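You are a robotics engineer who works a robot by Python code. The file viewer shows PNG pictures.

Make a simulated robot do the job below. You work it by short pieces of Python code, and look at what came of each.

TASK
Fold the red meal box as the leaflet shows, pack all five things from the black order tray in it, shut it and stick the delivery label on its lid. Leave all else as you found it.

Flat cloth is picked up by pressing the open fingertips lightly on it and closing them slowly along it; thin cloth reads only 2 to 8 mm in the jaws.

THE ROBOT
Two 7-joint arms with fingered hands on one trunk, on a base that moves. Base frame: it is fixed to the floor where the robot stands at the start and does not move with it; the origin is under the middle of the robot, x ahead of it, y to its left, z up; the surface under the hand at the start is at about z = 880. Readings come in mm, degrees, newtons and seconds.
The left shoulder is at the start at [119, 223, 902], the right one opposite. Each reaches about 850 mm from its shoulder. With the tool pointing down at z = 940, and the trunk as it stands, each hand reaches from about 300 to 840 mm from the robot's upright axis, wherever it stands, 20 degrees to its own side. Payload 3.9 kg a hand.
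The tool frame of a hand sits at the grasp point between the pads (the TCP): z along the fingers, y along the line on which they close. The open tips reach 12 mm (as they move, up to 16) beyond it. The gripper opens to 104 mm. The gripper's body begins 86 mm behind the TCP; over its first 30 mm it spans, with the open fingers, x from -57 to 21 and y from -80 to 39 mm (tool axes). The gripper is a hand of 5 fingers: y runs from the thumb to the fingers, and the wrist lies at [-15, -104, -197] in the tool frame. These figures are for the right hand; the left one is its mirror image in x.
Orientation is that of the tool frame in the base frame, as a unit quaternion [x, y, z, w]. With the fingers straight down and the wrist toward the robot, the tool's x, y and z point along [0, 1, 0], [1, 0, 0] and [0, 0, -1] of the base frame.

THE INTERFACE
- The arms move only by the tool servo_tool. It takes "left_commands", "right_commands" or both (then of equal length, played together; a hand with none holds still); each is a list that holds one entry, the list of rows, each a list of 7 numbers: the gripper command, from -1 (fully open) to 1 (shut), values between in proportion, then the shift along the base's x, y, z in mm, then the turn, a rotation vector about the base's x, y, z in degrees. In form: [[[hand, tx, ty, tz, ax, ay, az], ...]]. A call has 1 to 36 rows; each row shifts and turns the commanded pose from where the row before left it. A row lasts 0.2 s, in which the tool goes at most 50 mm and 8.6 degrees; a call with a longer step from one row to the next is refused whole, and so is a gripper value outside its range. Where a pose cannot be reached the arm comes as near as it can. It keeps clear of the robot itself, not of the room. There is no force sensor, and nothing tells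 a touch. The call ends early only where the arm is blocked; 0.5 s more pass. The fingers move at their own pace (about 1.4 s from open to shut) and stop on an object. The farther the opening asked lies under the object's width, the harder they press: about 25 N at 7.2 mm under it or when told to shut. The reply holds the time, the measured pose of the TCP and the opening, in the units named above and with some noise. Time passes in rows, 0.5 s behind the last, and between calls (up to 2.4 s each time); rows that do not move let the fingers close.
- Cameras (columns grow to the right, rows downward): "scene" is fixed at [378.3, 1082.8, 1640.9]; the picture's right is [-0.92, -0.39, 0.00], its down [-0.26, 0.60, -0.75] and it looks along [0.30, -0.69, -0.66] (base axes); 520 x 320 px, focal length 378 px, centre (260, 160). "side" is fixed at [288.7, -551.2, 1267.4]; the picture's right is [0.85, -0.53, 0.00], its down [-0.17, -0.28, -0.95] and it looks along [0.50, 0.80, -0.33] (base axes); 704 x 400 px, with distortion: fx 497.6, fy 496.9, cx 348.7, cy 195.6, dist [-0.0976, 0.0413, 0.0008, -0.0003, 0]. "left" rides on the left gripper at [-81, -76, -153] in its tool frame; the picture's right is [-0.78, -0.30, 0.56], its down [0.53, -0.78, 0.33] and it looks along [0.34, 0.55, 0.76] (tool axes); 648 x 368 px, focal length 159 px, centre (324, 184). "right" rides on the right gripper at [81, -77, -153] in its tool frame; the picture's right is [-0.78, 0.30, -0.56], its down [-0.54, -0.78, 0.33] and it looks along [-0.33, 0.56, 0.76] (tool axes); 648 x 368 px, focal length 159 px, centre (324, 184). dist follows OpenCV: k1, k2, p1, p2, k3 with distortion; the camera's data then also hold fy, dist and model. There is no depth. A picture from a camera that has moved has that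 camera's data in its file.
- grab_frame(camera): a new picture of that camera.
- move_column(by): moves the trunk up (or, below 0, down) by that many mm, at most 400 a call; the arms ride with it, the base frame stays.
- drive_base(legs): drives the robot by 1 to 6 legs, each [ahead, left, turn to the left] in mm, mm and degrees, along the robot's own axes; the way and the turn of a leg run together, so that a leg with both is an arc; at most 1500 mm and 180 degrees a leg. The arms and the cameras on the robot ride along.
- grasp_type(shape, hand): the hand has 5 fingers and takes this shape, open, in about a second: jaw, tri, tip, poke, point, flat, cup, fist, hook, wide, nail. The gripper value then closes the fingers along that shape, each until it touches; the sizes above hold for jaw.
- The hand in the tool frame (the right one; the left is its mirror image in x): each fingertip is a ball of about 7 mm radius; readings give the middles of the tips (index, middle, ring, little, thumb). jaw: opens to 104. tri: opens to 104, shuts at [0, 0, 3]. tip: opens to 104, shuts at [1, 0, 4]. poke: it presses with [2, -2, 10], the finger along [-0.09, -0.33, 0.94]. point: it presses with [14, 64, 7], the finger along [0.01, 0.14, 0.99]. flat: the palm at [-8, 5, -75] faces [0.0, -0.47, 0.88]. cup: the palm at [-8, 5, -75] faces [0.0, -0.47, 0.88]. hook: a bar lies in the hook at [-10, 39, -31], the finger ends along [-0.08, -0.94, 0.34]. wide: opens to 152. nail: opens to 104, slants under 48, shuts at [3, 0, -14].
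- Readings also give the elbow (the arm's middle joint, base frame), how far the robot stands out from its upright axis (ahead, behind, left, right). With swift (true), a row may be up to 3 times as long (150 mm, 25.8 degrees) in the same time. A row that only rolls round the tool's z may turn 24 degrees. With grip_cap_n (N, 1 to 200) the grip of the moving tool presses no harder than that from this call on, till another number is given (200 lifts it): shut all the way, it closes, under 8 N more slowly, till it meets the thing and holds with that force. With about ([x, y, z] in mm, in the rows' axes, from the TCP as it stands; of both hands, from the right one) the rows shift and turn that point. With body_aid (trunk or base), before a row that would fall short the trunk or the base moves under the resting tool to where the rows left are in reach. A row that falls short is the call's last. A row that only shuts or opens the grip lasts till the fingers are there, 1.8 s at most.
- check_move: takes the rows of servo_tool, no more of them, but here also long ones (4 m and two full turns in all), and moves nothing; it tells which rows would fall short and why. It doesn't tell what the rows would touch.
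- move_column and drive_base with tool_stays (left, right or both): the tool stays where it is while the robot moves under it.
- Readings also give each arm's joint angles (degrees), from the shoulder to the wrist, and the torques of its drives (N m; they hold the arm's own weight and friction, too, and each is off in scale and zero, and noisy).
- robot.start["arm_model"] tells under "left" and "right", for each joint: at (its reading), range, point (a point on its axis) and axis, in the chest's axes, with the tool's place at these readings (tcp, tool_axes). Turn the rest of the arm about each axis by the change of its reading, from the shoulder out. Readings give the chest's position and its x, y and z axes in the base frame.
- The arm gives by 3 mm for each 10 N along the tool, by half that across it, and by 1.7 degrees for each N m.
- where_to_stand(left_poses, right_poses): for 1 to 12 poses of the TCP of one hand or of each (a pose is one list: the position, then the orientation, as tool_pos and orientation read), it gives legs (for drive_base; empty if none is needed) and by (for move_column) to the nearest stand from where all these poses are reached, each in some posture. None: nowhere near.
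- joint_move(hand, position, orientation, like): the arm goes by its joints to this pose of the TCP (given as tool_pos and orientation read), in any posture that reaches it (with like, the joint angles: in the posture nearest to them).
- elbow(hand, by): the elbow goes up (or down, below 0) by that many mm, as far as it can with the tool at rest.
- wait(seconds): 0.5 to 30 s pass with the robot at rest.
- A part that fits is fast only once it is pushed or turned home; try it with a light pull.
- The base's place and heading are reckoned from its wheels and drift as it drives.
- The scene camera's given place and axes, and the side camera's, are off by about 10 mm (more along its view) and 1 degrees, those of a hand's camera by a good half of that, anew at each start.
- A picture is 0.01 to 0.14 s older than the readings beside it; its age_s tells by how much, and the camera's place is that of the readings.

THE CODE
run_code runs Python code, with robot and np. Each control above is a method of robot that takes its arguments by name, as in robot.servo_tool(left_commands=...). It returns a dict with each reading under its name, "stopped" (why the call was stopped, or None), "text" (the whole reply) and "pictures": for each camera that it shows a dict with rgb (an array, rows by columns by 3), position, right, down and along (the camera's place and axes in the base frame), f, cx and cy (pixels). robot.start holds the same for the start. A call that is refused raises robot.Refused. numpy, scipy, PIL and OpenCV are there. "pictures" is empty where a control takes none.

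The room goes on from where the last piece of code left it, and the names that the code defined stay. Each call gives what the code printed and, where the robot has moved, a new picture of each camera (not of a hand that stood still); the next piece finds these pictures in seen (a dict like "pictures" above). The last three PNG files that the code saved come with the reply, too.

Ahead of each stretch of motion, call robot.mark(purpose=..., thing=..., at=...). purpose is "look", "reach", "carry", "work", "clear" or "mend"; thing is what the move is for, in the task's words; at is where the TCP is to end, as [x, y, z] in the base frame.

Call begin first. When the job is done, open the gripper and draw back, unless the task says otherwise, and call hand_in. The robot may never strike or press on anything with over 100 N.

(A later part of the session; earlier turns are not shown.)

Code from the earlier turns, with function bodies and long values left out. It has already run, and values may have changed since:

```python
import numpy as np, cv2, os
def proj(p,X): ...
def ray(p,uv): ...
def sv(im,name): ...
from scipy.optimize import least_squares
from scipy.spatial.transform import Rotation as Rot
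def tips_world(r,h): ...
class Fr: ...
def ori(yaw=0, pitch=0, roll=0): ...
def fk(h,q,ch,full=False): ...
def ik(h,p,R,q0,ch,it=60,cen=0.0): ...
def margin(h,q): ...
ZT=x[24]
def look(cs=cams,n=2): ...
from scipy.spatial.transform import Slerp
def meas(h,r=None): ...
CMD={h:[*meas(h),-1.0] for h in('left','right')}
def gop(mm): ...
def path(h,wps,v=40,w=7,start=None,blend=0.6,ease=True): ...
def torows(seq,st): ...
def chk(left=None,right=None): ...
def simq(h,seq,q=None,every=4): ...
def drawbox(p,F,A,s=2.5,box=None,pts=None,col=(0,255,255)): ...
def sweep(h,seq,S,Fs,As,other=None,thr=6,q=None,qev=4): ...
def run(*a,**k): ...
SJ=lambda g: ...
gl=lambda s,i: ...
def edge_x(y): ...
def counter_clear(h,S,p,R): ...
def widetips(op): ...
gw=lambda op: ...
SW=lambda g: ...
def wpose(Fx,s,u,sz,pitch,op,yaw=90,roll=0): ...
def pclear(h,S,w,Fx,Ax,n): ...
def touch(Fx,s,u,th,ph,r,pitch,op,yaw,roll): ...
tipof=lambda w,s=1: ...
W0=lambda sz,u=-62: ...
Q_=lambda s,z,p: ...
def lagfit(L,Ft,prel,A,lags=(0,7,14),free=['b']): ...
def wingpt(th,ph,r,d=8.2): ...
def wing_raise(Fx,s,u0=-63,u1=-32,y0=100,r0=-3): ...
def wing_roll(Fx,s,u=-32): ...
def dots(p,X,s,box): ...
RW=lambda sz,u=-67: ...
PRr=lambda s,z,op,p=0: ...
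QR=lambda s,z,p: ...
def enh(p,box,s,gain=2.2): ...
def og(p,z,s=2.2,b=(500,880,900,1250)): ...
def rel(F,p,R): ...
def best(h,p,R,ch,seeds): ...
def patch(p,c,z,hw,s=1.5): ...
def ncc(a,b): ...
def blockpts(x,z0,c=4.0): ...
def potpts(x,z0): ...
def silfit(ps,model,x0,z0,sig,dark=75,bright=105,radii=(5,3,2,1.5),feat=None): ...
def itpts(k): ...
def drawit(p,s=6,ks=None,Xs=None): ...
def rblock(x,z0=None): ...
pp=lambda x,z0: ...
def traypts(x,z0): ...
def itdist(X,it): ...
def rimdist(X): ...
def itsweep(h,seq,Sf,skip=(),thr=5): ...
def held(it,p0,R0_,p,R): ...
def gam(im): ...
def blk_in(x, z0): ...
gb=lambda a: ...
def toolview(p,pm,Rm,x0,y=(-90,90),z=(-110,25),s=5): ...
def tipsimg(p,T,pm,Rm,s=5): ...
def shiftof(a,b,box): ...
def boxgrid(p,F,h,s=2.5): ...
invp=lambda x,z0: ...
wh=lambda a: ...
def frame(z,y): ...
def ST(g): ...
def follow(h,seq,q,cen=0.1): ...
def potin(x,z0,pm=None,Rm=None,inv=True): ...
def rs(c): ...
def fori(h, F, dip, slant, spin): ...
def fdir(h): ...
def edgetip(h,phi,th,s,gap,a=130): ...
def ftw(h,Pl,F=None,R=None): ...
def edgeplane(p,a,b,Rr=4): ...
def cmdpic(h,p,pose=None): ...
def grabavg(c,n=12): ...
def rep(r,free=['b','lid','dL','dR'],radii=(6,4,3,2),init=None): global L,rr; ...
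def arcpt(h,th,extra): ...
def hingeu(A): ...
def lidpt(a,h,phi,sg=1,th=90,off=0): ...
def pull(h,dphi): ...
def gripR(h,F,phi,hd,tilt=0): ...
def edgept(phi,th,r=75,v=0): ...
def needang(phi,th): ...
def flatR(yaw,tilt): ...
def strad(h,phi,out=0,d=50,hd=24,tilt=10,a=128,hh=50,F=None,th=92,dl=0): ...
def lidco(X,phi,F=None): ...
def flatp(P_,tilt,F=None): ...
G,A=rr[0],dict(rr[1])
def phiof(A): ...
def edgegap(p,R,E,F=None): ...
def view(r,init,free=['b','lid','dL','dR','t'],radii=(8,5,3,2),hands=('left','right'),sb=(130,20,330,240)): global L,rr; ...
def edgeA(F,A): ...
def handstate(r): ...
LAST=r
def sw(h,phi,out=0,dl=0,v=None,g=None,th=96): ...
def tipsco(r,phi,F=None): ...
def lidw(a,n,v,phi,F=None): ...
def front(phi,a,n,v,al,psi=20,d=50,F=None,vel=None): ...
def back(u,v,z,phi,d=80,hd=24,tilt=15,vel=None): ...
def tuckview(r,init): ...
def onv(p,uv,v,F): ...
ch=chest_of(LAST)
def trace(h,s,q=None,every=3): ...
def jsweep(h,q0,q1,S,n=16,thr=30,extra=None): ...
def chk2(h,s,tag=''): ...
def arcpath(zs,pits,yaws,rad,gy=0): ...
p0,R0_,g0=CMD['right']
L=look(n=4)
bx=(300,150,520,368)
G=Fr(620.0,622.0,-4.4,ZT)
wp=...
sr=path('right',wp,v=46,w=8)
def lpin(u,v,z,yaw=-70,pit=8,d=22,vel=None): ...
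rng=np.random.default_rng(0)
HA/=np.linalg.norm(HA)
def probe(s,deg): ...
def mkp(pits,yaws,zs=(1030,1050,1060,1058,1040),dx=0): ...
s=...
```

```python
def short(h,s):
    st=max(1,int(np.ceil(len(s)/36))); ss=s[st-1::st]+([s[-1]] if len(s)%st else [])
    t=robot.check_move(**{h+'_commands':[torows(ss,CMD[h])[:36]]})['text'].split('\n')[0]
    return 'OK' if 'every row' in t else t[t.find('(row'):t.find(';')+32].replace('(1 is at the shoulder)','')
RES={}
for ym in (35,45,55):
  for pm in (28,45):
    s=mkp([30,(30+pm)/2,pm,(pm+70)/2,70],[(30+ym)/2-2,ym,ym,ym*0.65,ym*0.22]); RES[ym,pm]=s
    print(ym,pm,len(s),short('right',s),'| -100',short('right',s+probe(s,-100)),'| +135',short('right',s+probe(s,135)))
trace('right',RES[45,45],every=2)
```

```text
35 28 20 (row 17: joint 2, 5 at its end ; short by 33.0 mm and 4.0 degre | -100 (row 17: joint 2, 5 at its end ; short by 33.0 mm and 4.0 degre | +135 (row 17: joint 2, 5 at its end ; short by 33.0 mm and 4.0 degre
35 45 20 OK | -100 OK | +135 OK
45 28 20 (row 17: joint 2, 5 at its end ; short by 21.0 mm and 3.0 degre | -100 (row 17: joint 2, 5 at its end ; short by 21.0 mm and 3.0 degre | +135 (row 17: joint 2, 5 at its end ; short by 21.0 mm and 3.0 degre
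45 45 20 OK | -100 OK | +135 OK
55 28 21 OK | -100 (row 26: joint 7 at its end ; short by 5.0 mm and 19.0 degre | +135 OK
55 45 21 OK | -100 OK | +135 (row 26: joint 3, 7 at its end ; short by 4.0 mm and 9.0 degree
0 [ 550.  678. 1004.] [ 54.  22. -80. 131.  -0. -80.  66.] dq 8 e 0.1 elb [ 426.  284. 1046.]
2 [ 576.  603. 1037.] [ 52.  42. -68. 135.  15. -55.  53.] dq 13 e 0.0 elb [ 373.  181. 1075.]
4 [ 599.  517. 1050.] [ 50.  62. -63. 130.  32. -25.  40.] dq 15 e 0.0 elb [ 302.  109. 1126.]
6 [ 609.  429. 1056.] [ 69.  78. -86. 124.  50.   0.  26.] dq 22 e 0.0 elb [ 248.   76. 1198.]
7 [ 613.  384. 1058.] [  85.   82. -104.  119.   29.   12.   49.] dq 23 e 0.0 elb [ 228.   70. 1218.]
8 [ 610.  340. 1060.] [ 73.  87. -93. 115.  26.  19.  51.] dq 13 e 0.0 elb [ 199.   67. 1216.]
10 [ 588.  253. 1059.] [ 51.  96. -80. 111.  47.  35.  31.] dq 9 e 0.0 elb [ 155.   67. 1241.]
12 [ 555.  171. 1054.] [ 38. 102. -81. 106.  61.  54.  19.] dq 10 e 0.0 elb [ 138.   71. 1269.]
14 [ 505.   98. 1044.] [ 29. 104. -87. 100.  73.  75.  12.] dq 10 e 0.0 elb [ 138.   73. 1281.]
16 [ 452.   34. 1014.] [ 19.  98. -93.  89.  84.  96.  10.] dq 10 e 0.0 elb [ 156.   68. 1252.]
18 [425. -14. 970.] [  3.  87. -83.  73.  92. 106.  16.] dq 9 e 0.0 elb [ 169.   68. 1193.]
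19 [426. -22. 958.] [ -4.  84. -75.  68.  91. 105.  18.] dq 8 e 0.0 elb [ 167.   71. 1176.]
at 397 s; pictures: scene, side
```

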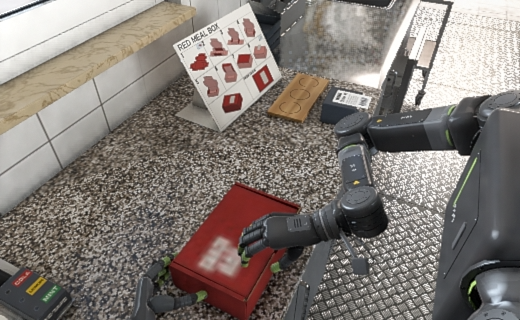

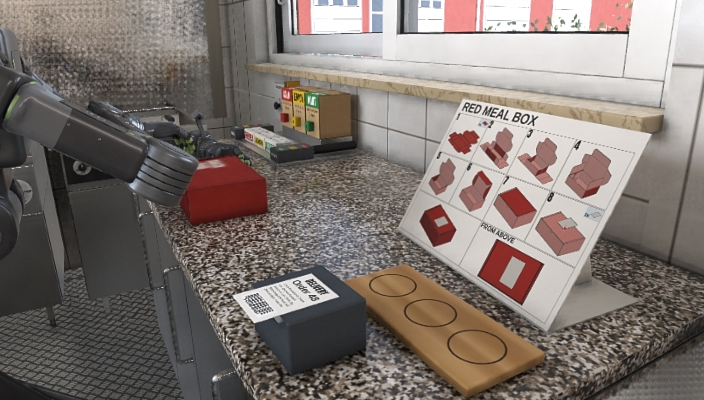

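```python
for ym,pm in ((38,40),(38,52),(45,38),(45,52),(52,52),(45,60),(30,52)):
    s=mkp([30,(30+pm)/2,pm,(pm+70)/2,70],[(30+ym)/2-2,ym,ym,ym*0.65,ym*0.22]); RES[ym,pm]=s
    print(ym,pm,len(s),short('right',s),'| -100',short('right',s+probe(s,-100)))
s=RES[45,52]
def retpath(ym,pm,start):
    wp=[(np.array([467,-22,957.]),ori(0,78),1.0),(np.array([440,-15,1000.]),ori(0,78),1.0),(np.array([490,80,1050.]),ori(ym*0.25,76),1.0),(np.array([570,210,1070.]),ori(ym*0.7,(pm+76)/2),1.0),(np.array([610,360,1075.]),ori(ym,pm),1.0),
        (np.array([600,520,1060.]),ori(ym*0.6,(pm+62)/2),1.0),(np.array([578,622,1020.]),ori(-4,62),1.0),(np.array([578,625,995.]),ori(-4,62),1.0)]
    return path('right',wp,v=46,w=8,start=start)
for ym in (0,15,30,45):
    for pm in (55,70):
        rp=retpath(ym,pm,s[-1]); print('back',ym,pm,len(rp),short('right',s+rp))
```

```text
38 40 20 OK | -100 OK
38 52 20 OK | -100 OK
45 38 20 OK | -100 OK
45 52 20 OK | -100 OK
52 52 20 OK | -100 OK
45 60 20 OK | -100 OK
30 52 20 (row 11: joint 7 at its end ; short by 30.0 mm and 2.0 degre | -100 (row 11: joint 7 at its end ; short by 30.0 mm and 2.0 degre
back 0 55 19 OK
back 0 70 19 OK
back 15 55 19 OK
back 15 70 19 OK
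back 30 55 20 OK
back 30 70 20 OK
back 45 55 21 OK
back 45 70 21 OK
at 397 s; pictures: scene, side
```

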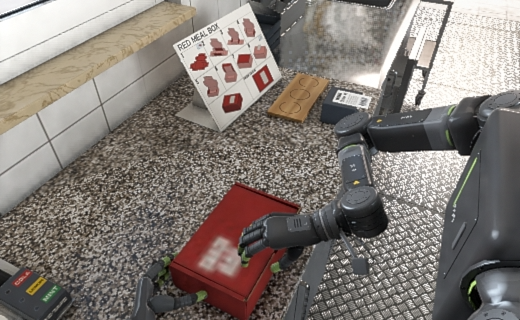

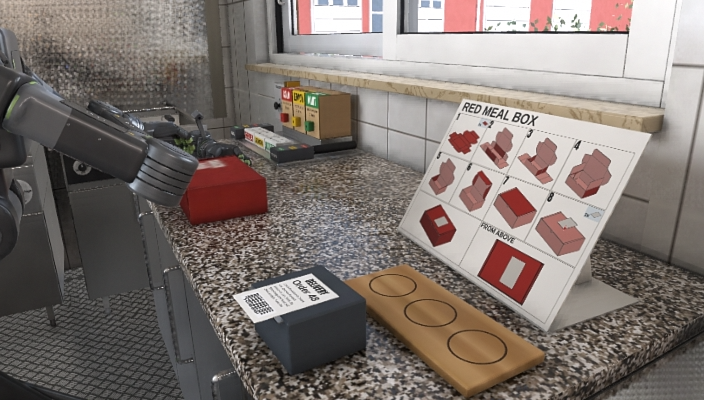

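```python
ym,pm=45,48
sr=mkp([30,(30+pm)/2,pm,(pm+70)/2,70],[(30+ym)/2-2,ym,ym,ym*0.65,ym*0.22])
hv=lpin(52,85,150,-75)
wl=[(CMD['left'][0]+G.R@[10,10,8],None,None,20),(CMD['left'][0]+G.R@[10,12,75],Slerp([0,1],Rot.from_matrix([CMD['left'][1],hv[1]]))(0.25).as_matrix(),gop(70)),hv]
sl=path('left',wl,v=36,w=7)
sweep('right',sr,SJ,G,A,thr=15,qev=30); chk(sl,sr)
```

```text
0 [ 550.  678. 1004.] [ 54.  22. -81. 131.  -0. -81.  66.]  thumb-f:14 
17 [430.   6. 993.]   wrist-table:3 thumb-disp:22
18 [425. -14. 970.]   wrist-table:-22 thumb-disp:24
19 [426. -22. 958.] [ -4.  84. -75.  68.  91. 105.  18.]  wrist-table:-34 mid-disp:21
20 rows: every row is in reach
left fingertips at the last pose, as now bent (base frame): [[681.0, 649.0, 1034.0], [698.0, 653.0, 1034.0], [715.0, 657.0, 1038.0], [729.0, 662.0, 1054.0], [669.0, 752.0, 1021.0]]
right fingertips at the last pose, as now bent (base frame): [[436.0, -16.0, 988.0], [435.0, -33.0, 987.0], [433.0, -50.0, 988.0], [422.0, -65.0, 994.0], [422.0, -22.0, 924.0]]
at 397 s; pictures: scene, side
```

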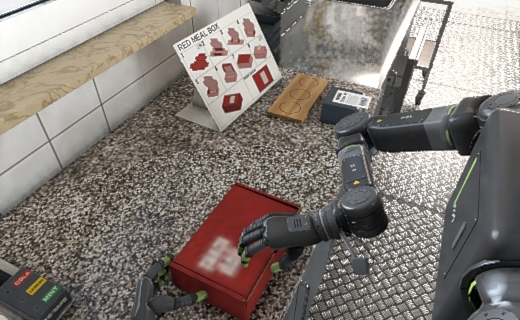

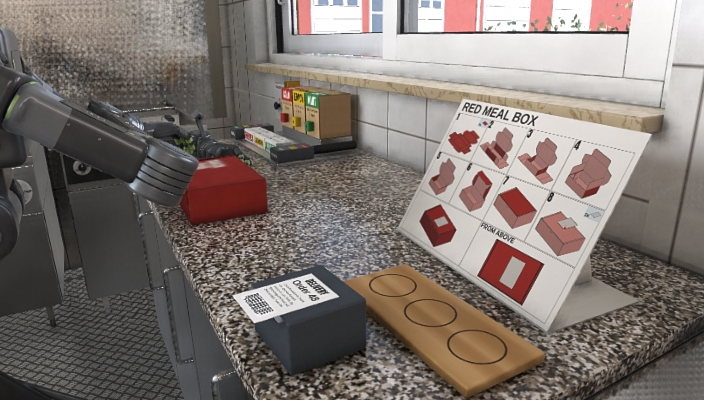

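```python
robot.mark(purpose='reach',thing='delivery label',at=sr[-1][0].tolist())
r=run(left=sl,right=sr)
L=look(n=4)
LB=np.array([[456.3,15.6,957],[455.8,-61,957],[569.9,-60.9,957],[569.6,15.1,957]])
def labview(L,cs,r):
    ims=[]
    for c,bx,s_ in cs:
        im=gam(drawbox(L[c],None,A,s=s_,box=bx,pts=tips_world(r,'right')).astype(float)); im=np.ascontiguousarray(im.astype(np.uint8))
        for X in LB:
            u=proj(L[c],X)[0]; cv2.circle(im,(int((u[0]-bx[0])*s_),int((u[1]-bx[1])*s_)),4,(255,0,0),1)
        ims.append(im)
    return ims
ims=labview(L,[('right',(240,130,440,300),6),('side',(150,240,380,390),5.5)],r)
sv(ims[0],'a.png'); sv(ims[1],'b.png')
```

```text
t 401.7 stopped: None
  left [ 677.6  699.8 1030.2] err [-0.77 -2.96 -0.65] rot [ 0.   0.1 -0.5] jaw 21.3 q [ 60.  35. -46.  90.  90. -77. -36.] elb [ 447. 1009. 1101.]
  right [425.5 -22.8 957.6] err [-0.5 -0.8  0.1] rot [ 0.3 -0.2  0.1] jaw 28.5 q [ 14.  84. -96.  68.  94. 107.  18.] elb [ 176.   68. 1181.]
at 402 s; pictures: scene, right, left, side, a.png, b.png
```

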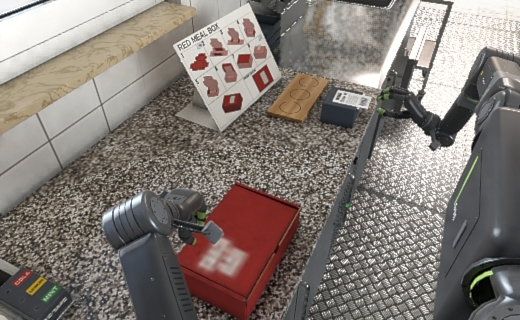

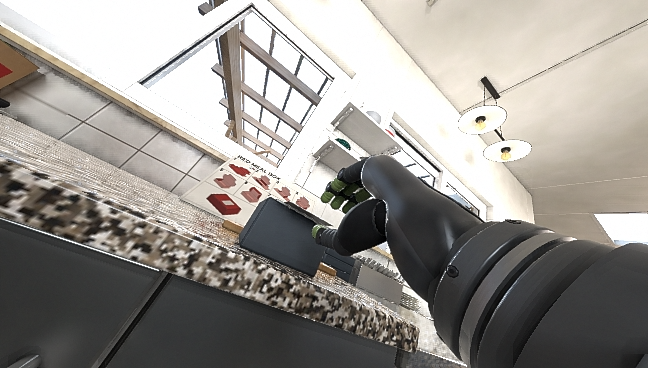

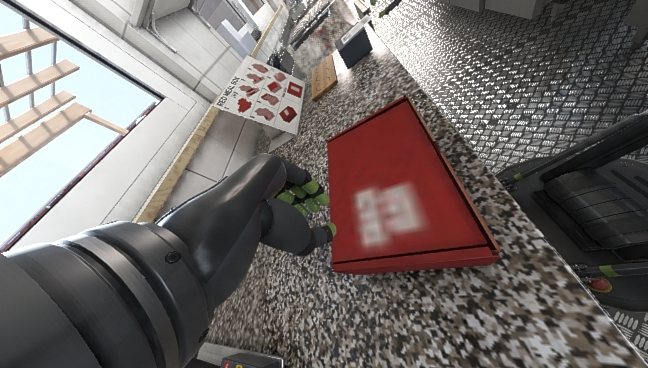

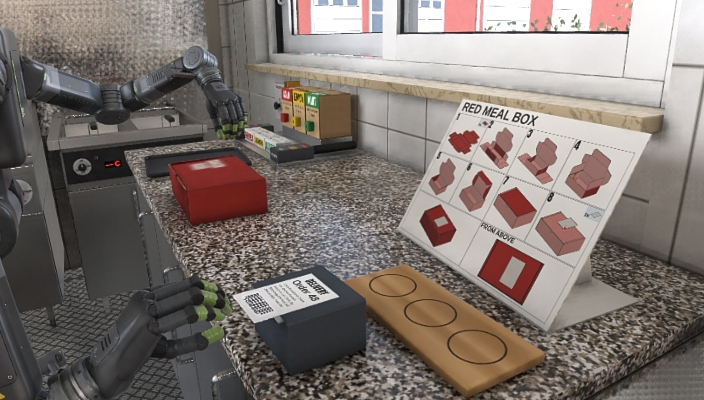

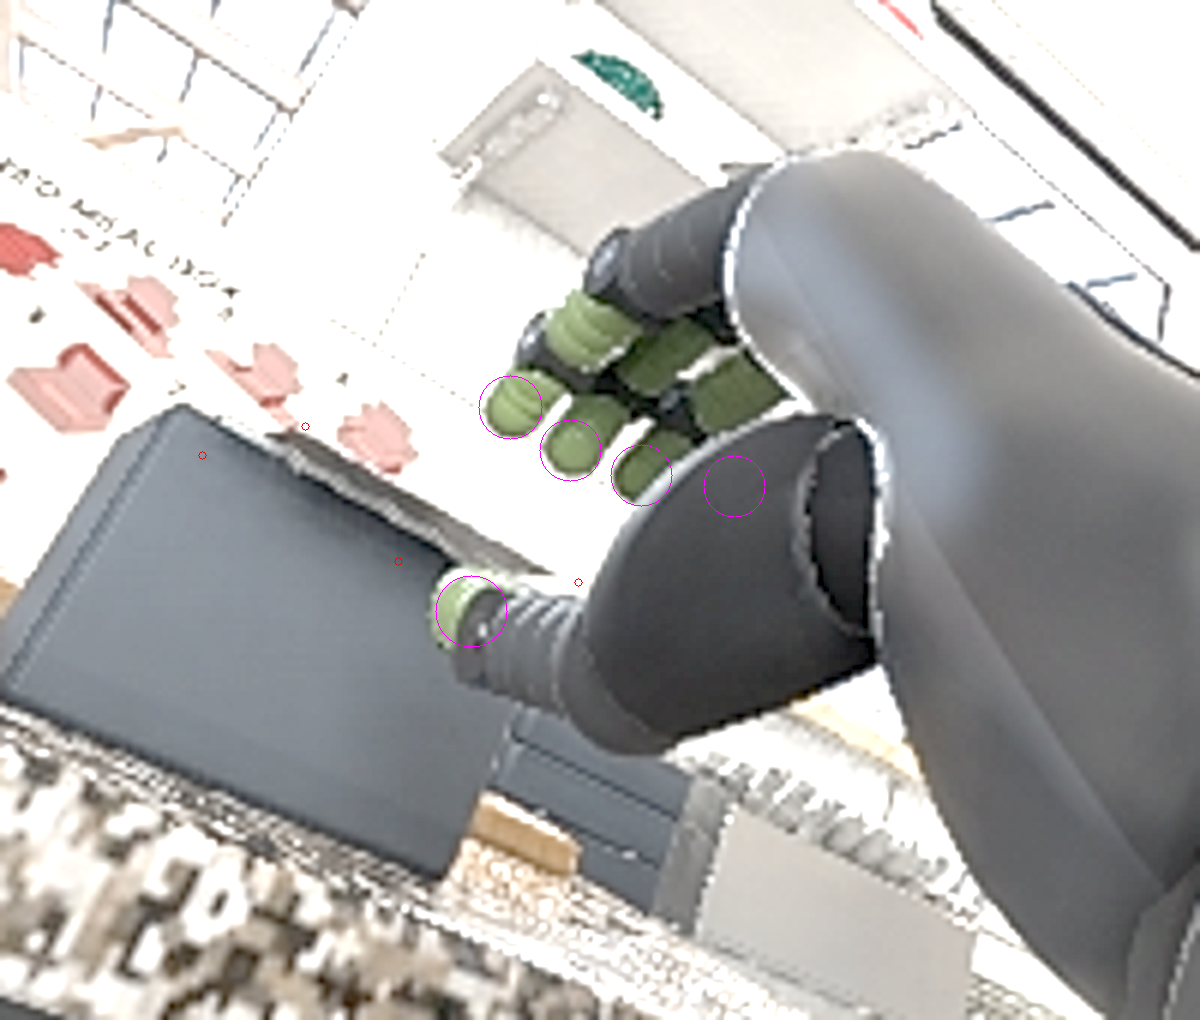

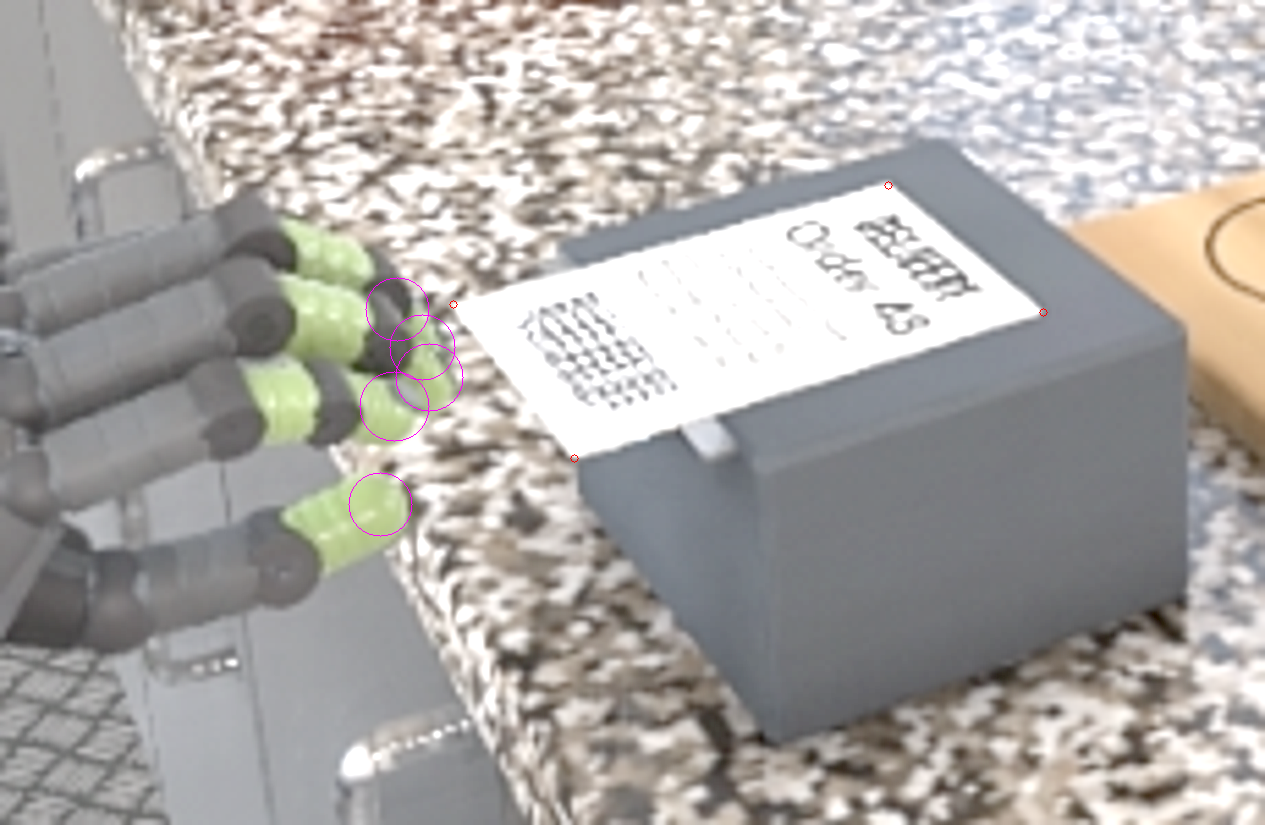

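```python
Rg=ori(0,78)
s=path('right',[(np.array([468,-22.3,957.0]),Rg,gop(18))],v=13); s.append([s[-1][0].copy(),Rg,gop(18)]); s.append([s[-1][0].copy(),Rg,1.0])
print(len(s),short('right',s))
robot.mark(purpose='reach',thing='delivery label',at=s[-1][0].tolist())
r=run(right=s,grip_cap_n=200)
print(r['right_fingertips'])
L=look(n=4); ims=labview(L,[('right',(240,130,440,300),6),('side',(150,240,380,390),5.5)],r)
sv(ims[0],'a.png'); sv(ims[1],'b.png')
```

```text
7 OK
t 404.3 stopped: None
  left [ 677.8  699.7 1030. ] err [-0.57 -3.06 -0.85] rot [ 0.   0.1 -0.5] jaw 21.3 q [ 60.  35. -46.  90.  90. -77. -36.] elb [ 447. 1009. 1101.]
  right [468.3 -22.7 957.4] err [ 0.3 -0.4  0.4] rot [ 0.2 -0.3  0.2] jaw 0.1 q [ 18.  83. -92.  66.  92. 100.  18.] elb [ 184.   73. 1169.]
[[8.4, 4.9, 4.6], [-10.8, 6.3, 2.5], [-27.8, 4.1, 1.1], [-42.6, 4.0, -12.1], [1.7, -4.3, 2.1]]
at 404 s; pictures: scene, right, side, a.png, b.png
```

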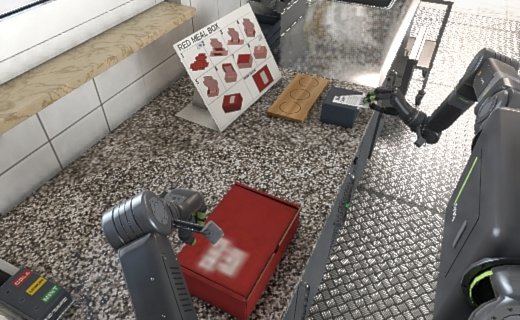

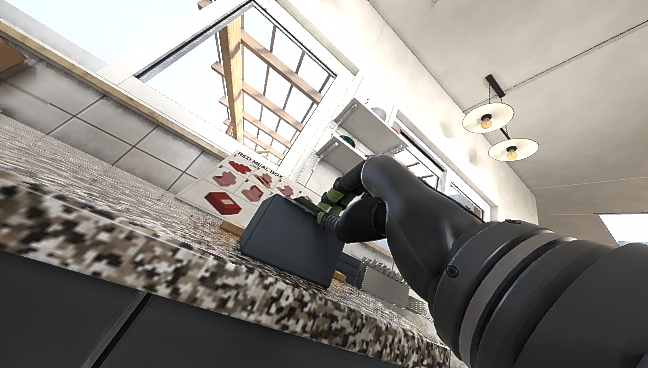

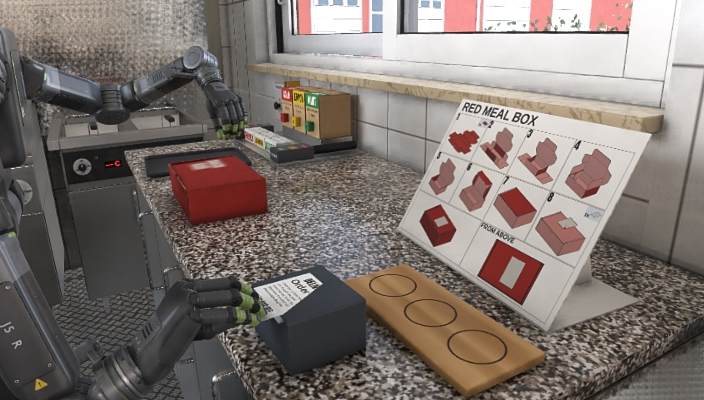

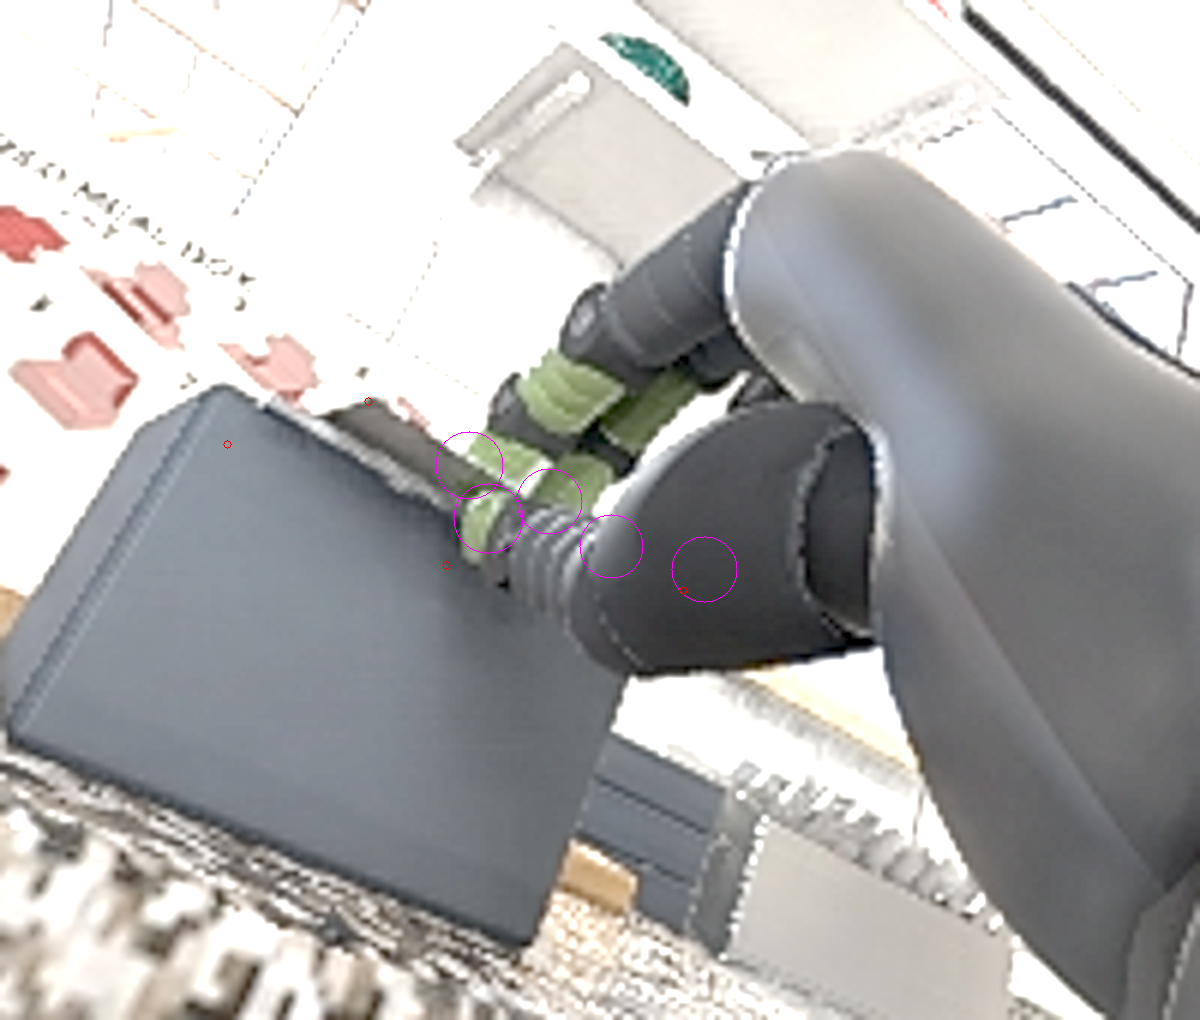

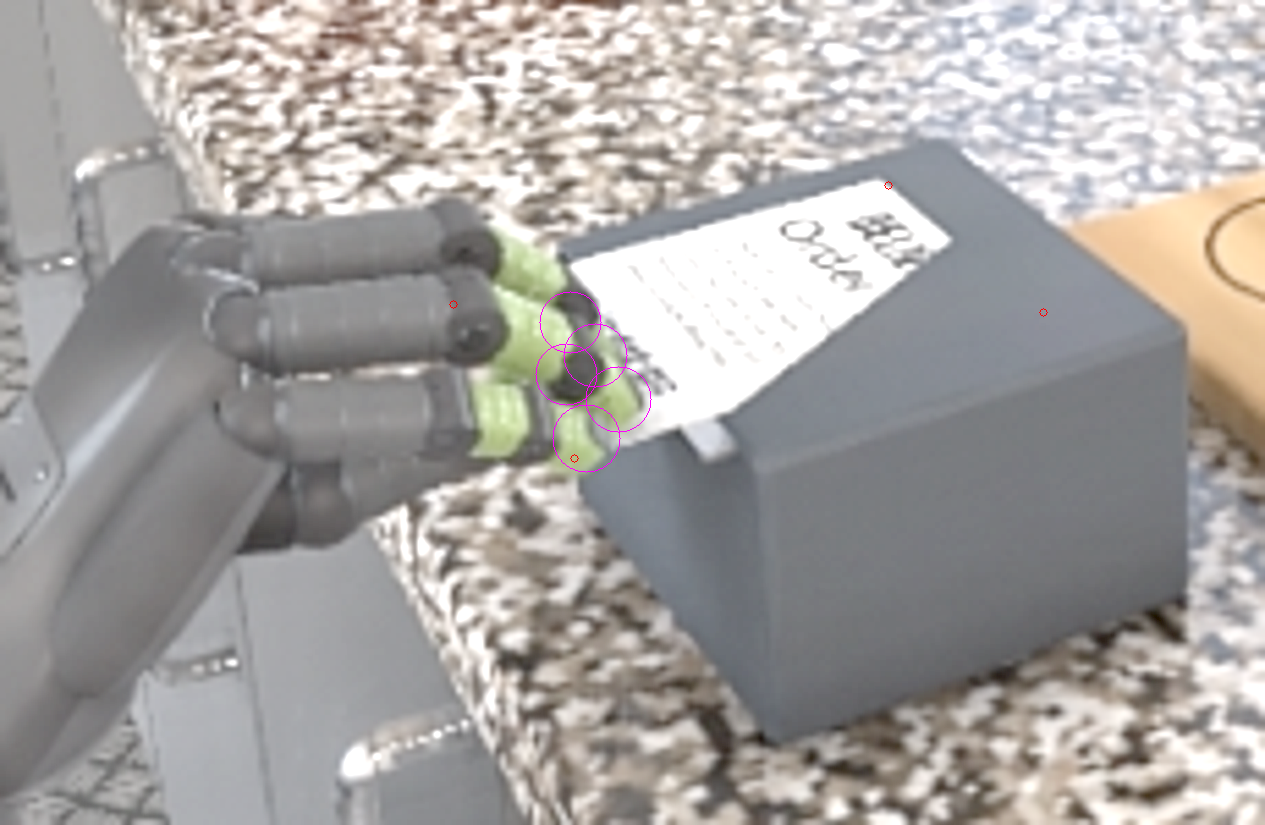

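```python
s=path('right',[(np.array([464,-22.3,968.0]),Rg,1.0,6),(np.array([456,-16,1000.]),Rg,1.0,14)])
print(len(s),short('right',s))
robot.mark(purpose='carry',thing='delivery label',at=s[-1][0].tolist())
r=run(right=s)
print(r['right_fingertips'])
L=look(n=4); ims=labview(L,[('right',(240,130,440,300),6),('side',(150,200,380,390),5.5)],r)
sv(ims[0],'a.png'); sv(drawbox(L['side'],None,A,s=5.5,box=(150,200,380,390)),'b.png'); sv(drawbox(L['scene'],None,A,s=10,box=(300,60,420,140)),'c.png')
```

```text
6 OK
t 406.0 stopped: None
  left [ 677.6  699.7 1030.1] err [-0.77 -3.06 -0.75] rot [ 0.   0.1 -0.5] jaw 21.3 q [ 60.  35. -46.  90.  90. -77. -36.] elb [ 447. 1009. 1101.]
  right [453.7 -16.  998.9] err [-2.3  0.  -1.1] rot [ 0.2 -0.2  0. ] jaw 0.1 q [ 17.  91. -92.  77.  91. 100.  15.] elb [ 168.   66. 1217.]
[[7.8, 7.0, 4.6], [-9.9, 3.9, 2.7], [-28.0, 0.2, -1.4], [-43.4, 2.7, -12.0], [4.3, -2.2, 2.3]]
at 406 s; pictures: scene, right, side, a.png, b.png, c.png
```

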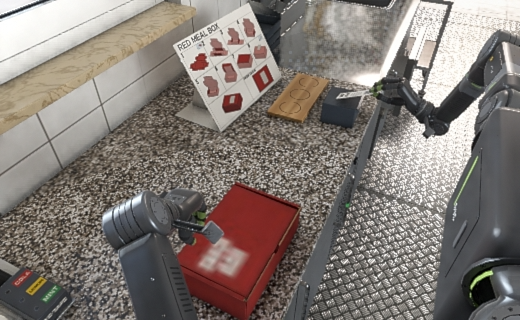

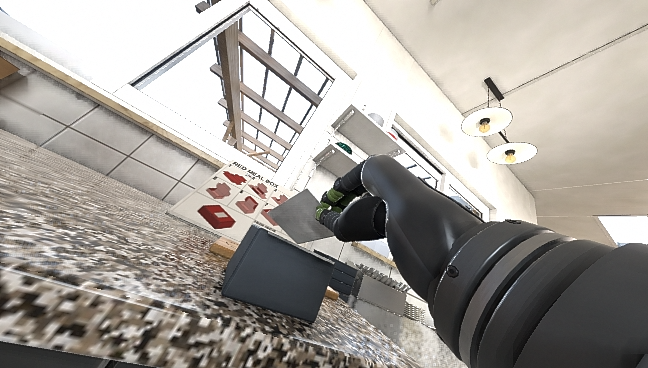

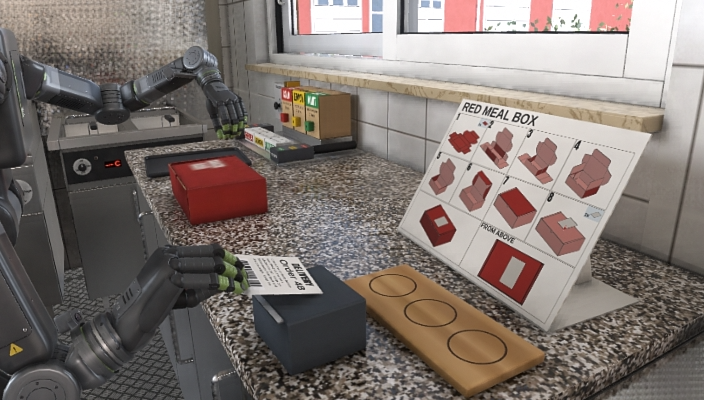

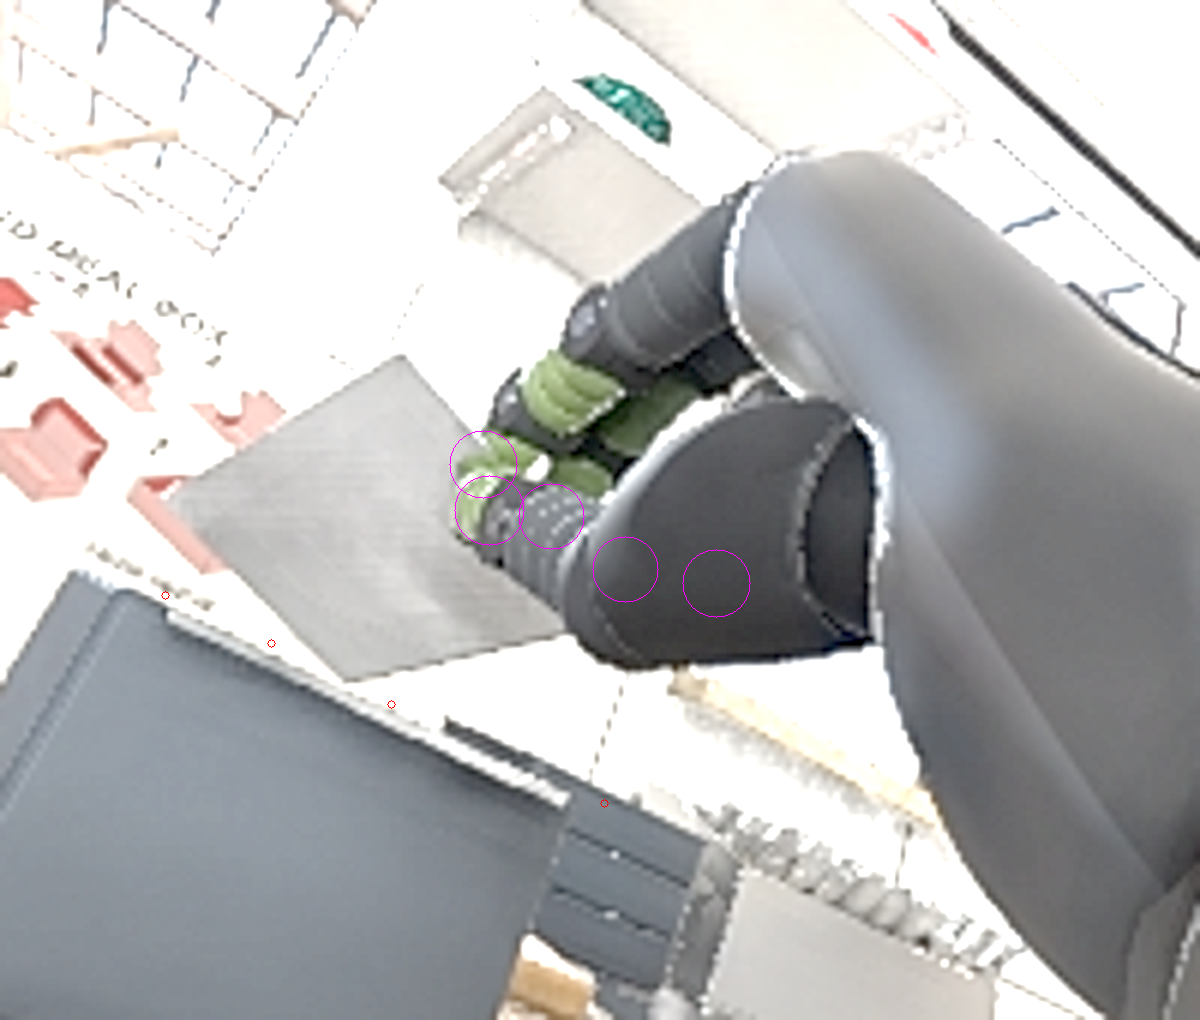

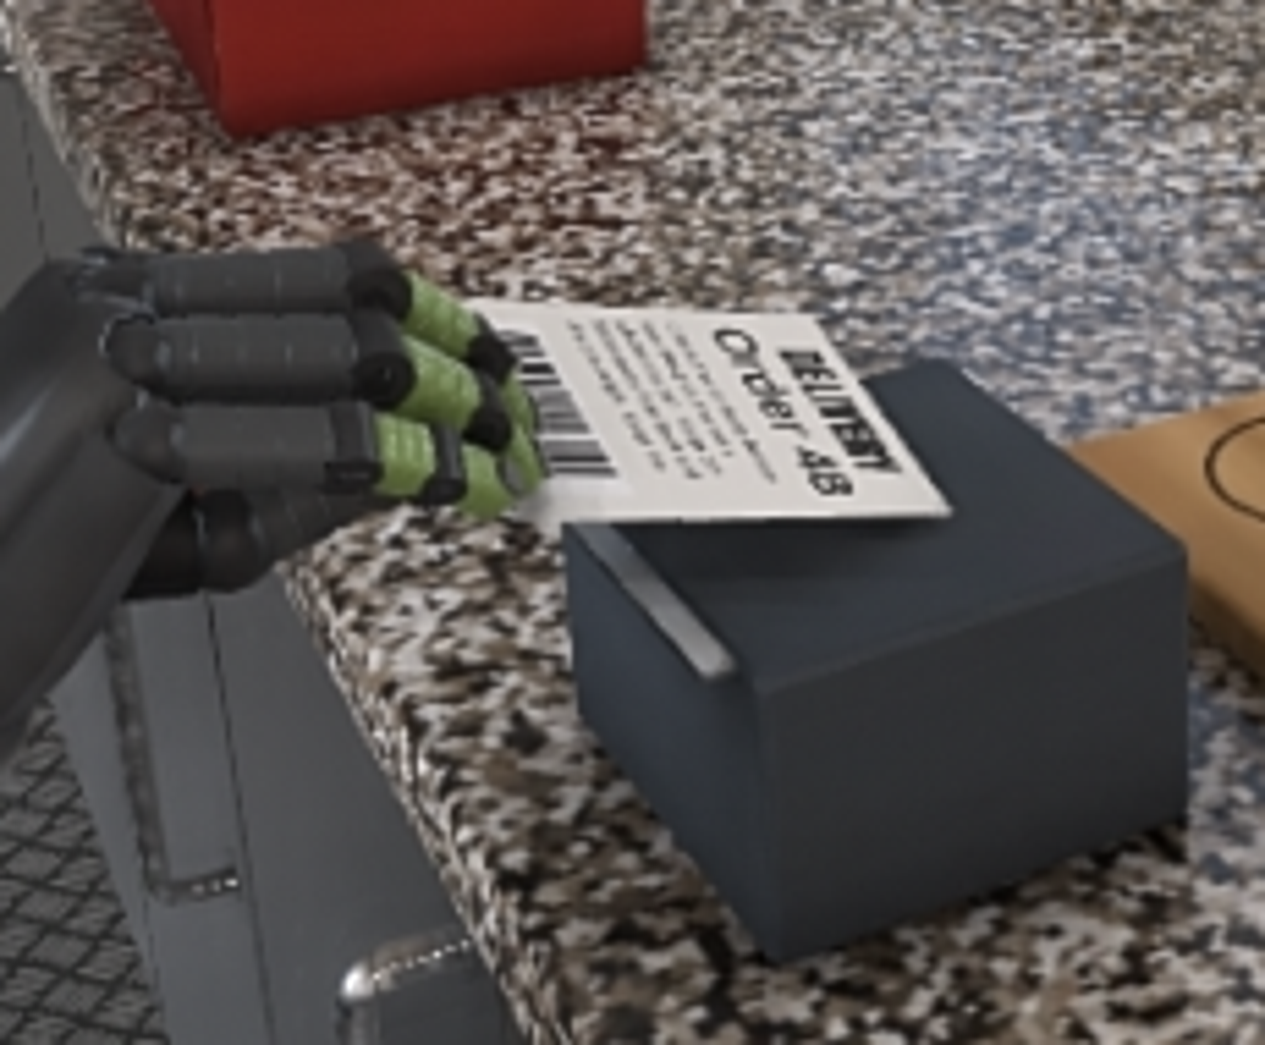

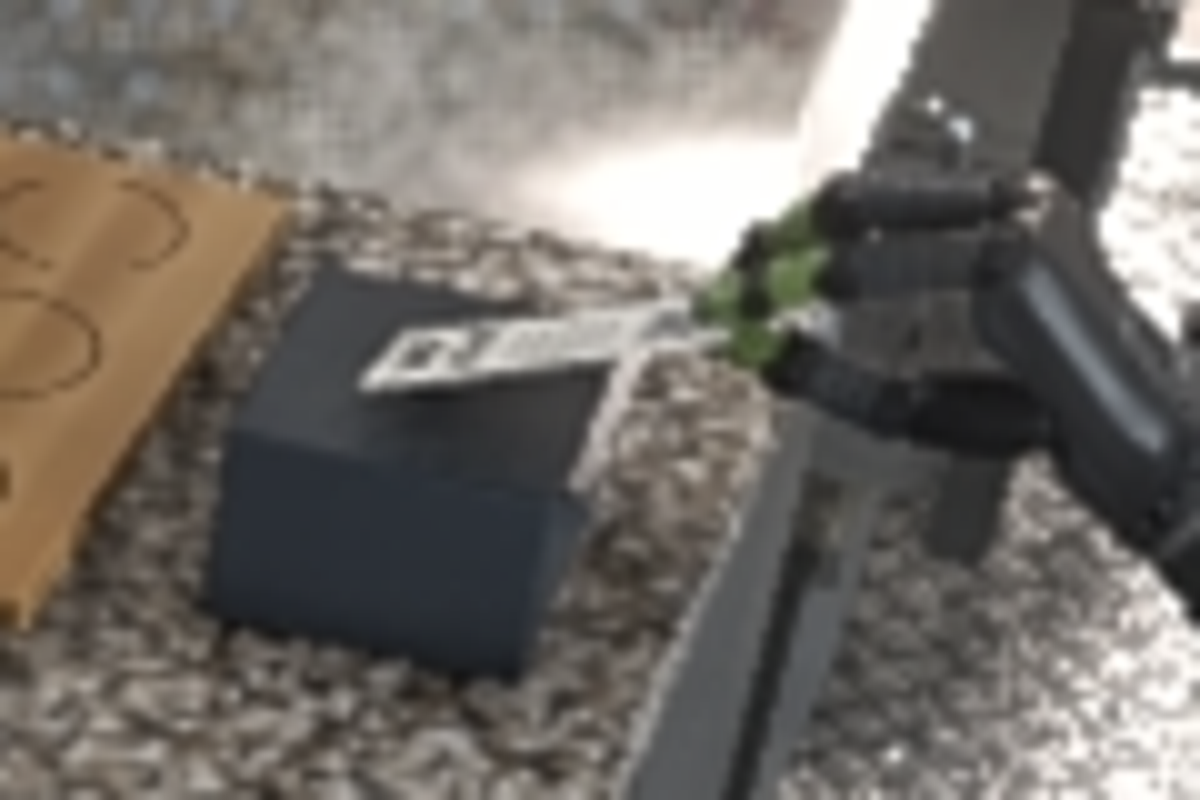

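```python
LC=np.array([[-57,38,0],[-57,-38,0],[57,-38,0],[57,38,0.]])  # near-left, near-right, far-right, far-left
def labfit(obs,x0,edges=()):
    def f(x):
        X=LC@Rot.from_rotvec(x[3:]).as_matrix().T+x[:3]; o=[(proj(p,X[k])[0]-np.array(uv))*w for p,k,uv,w in obs]
        for p,(i,j),uv,w in edges:
            nn=np.cross(X[i]-p['position'],X[j]-p['position']); nn/=np.linalg.norm(nn); o.append([ray(p,np.array(uv,float))[0]@nn*p['f']*w])
        return np.concatenate(o)
    s=least_squares(f,x0); return s.x[:3],Rot.from_rotvec(s.x[3:]).as_matrix(),f(s.x).round(1)
zr=lambda x,y:(240+x/6,130+y/6); zs=lambda x,y:(150+x/5.5,200+y/5.5); zc=lambda x,y:(300+x/10,60+y/10)
obs=[(L['right'],0,zr(402,354),1),(L['right'],3,zr(163,499),1),(L['right'],2,zr(344,681),1),(L['side'],3,zs(812,314),1),(L['side'],2,zs(952,517),1),(L['scene'],3,zc(360,388),.5),(L['scene'],2,zc(402,332),.5)]
ed=[(L['side'],(0,3),zs(480,298),1),(L['side'],(1,2),zs(600,521),1),(L['right'],(1,2),zr(540,637),1)]
c,Rl,res=labfit(obs,np.r_[500,-20,985,0,0.3,0],ed); print(c.round(1),Rot.from_matrix(Rl).as_euler('ZYX',degrees=True).round(1),res)
pm,Rm=meas('right'); HL=(Rm.T@(c-pm),Rm.T@Rl); print('in tool',HL[0].round(1),HL[1].round(2))
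print('tips in label frame',((tips_world(LAST,'right')-c)@Rl).round(1)); print('corners',(LC@Rl.T+c).round(0))
L2=look(cs=['right','side'],n=4)
ims=[]
for c_,bx,s_ in (('right',(250,165,370,260),6),('side',(215,230,335,325),6)):
    im=drawbox(L2[c_],None,A,s=s_,box=bx); u=proj(L2[c_],LC@Rl.T+c); cv2.polylines(im,[((u-bx[:2])*s_).astype(np.int32)],True,(0,255,255),1); ims.append(im)
sv(np.concatenate(ims,1),'a.png')
```

```text
[504.   -9.8 985. ] [ 5.7 18.  17.9] [ 0.1 -1.3 -0.7 -0.4  0.6  0.9  0.1  0.1  0.6 -0.8 -0.1 -0.1  0.   0.2 -0.8  0.2  1.1]
in tool [ 6.1 -3.4 52.1] [[ 0.09  0.96 -0.27]
 [-0.11  0.28  0.95]
 [ 0.99 -0.06  0.13]]
tips in label frame [[-47.9   7.4   3.2]
 [-51.1 -10.3   4.9]
 [-56.5 -28.4   5.8]
 [-68.7 -41.8  11. ]
 [-49.5   1.6  -4.9]]
corners [[ 450.   21. 1014.]
 [ 450.  -52.  991.]
 [ 558.  -41.  956.]
 [ 558.   32.  978.]]
at 406 s; pictures: a.png
```

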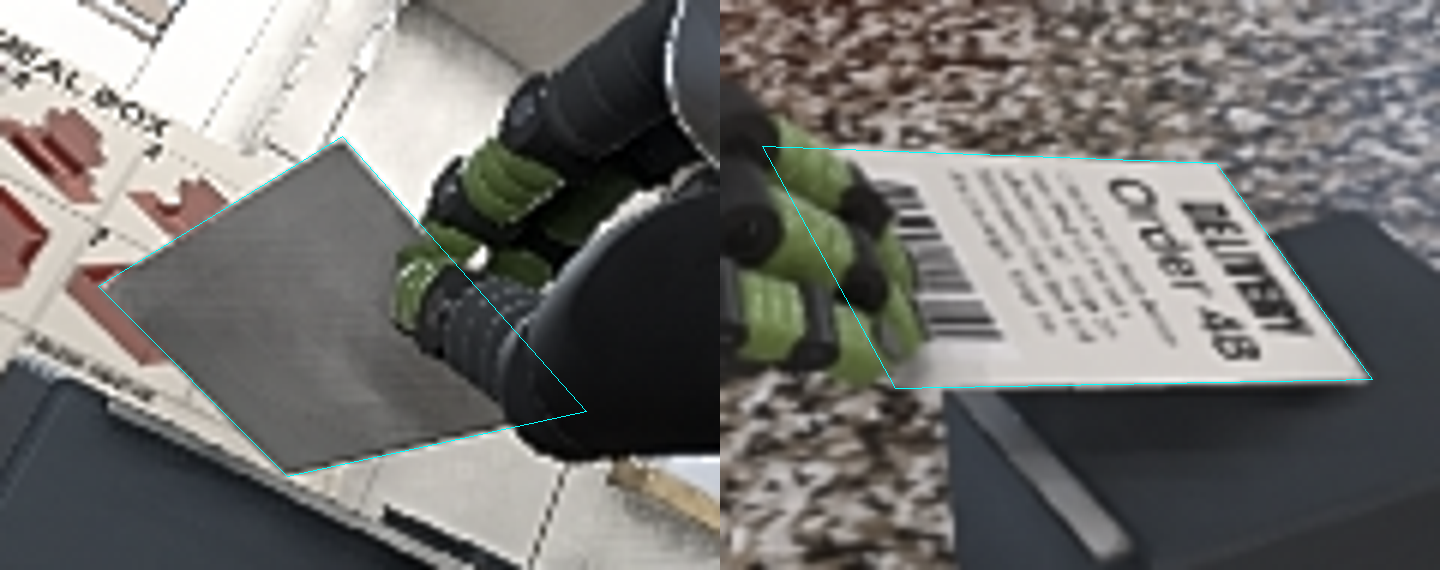

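```python
s=path('right',[(np.array([462,-12,1028.]),Rg,1.0,10)])
print(len(s),short('right',s))
r=run(right=s); print(r['right_fingertips'])
def labauto(L,c,Rl,cs=('right','side'),verbose=True):
    # edge fit of the label's outline
    x=np.r_[c,Rot.from_matrix(Rl).as_rotvec()]
    return x
def labshow(L,c,Rl,boxes,name='a.png'):
    ims=[]
    for c_,bx,s_ in boxes:
        im=drawbox(L[c_],None,A,s=s_,box=bx); u=proj(L[c_],LC@Rl.T+c); cv2.polylines(im,[((u-bx[:2])*s_).astype(np.int32)],True,(0,255,255),1); ims.append(im)
    sv(np.concatenate(ims,1),name)
pm,Rm=meas('right'); c,Rl=pm+Rm@HL[0],Rm@HL[1]
La=look(cs=['right','side','scene'],n=3); BX=(('right',(250,165,370,260),6),('side',(215,215,335,310),6))
labshow(La,c,Rl,BX,'a.png')
r=robot.wait(seconds=3); LAST=r; print(r['right_fingertips'])
L=look(cs=['right','side','scene'],n=3); labshow(L,c,Rl,BX,'b.png')
```

```text
4 OK
t 407.3 stopped: None
  left [ 677.6  699.7 1030.1] err [-0.77 -3.06 -0.75] rot [ 0.   0.1 -0.5] jaw 21.3 q [ 60.  35. -46.  90.  90. -77. -36.] elb [ 447. 1009. 1101.]
  right [ 461.9  -12.  1027.8] err [-0.1  0.  -0.2] rot [ 0.2 -0.2  0. ] jaw 0.1 q [ 18.  96. -90.  82.  90.  98.  15.] elb [ 162.   71. 1242.]
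[[5.0, 6.8, 4.7], [-10.7, 4.9, 2.9], [-26.9, -1.2, -1.3], [-43.4, 2.7, -12.0], [3.2, -1.9, 1.0]]
[[5.3, 7.0, 4.2], [-12.8, 3.6, 3.0], [-27.1, -0.3, -0.1], [-43.4, 2.7, -12.0], [2.3, -3.0, 2.3]]
at 410 s; pictures: scene, right, side, a.png, b.png
```

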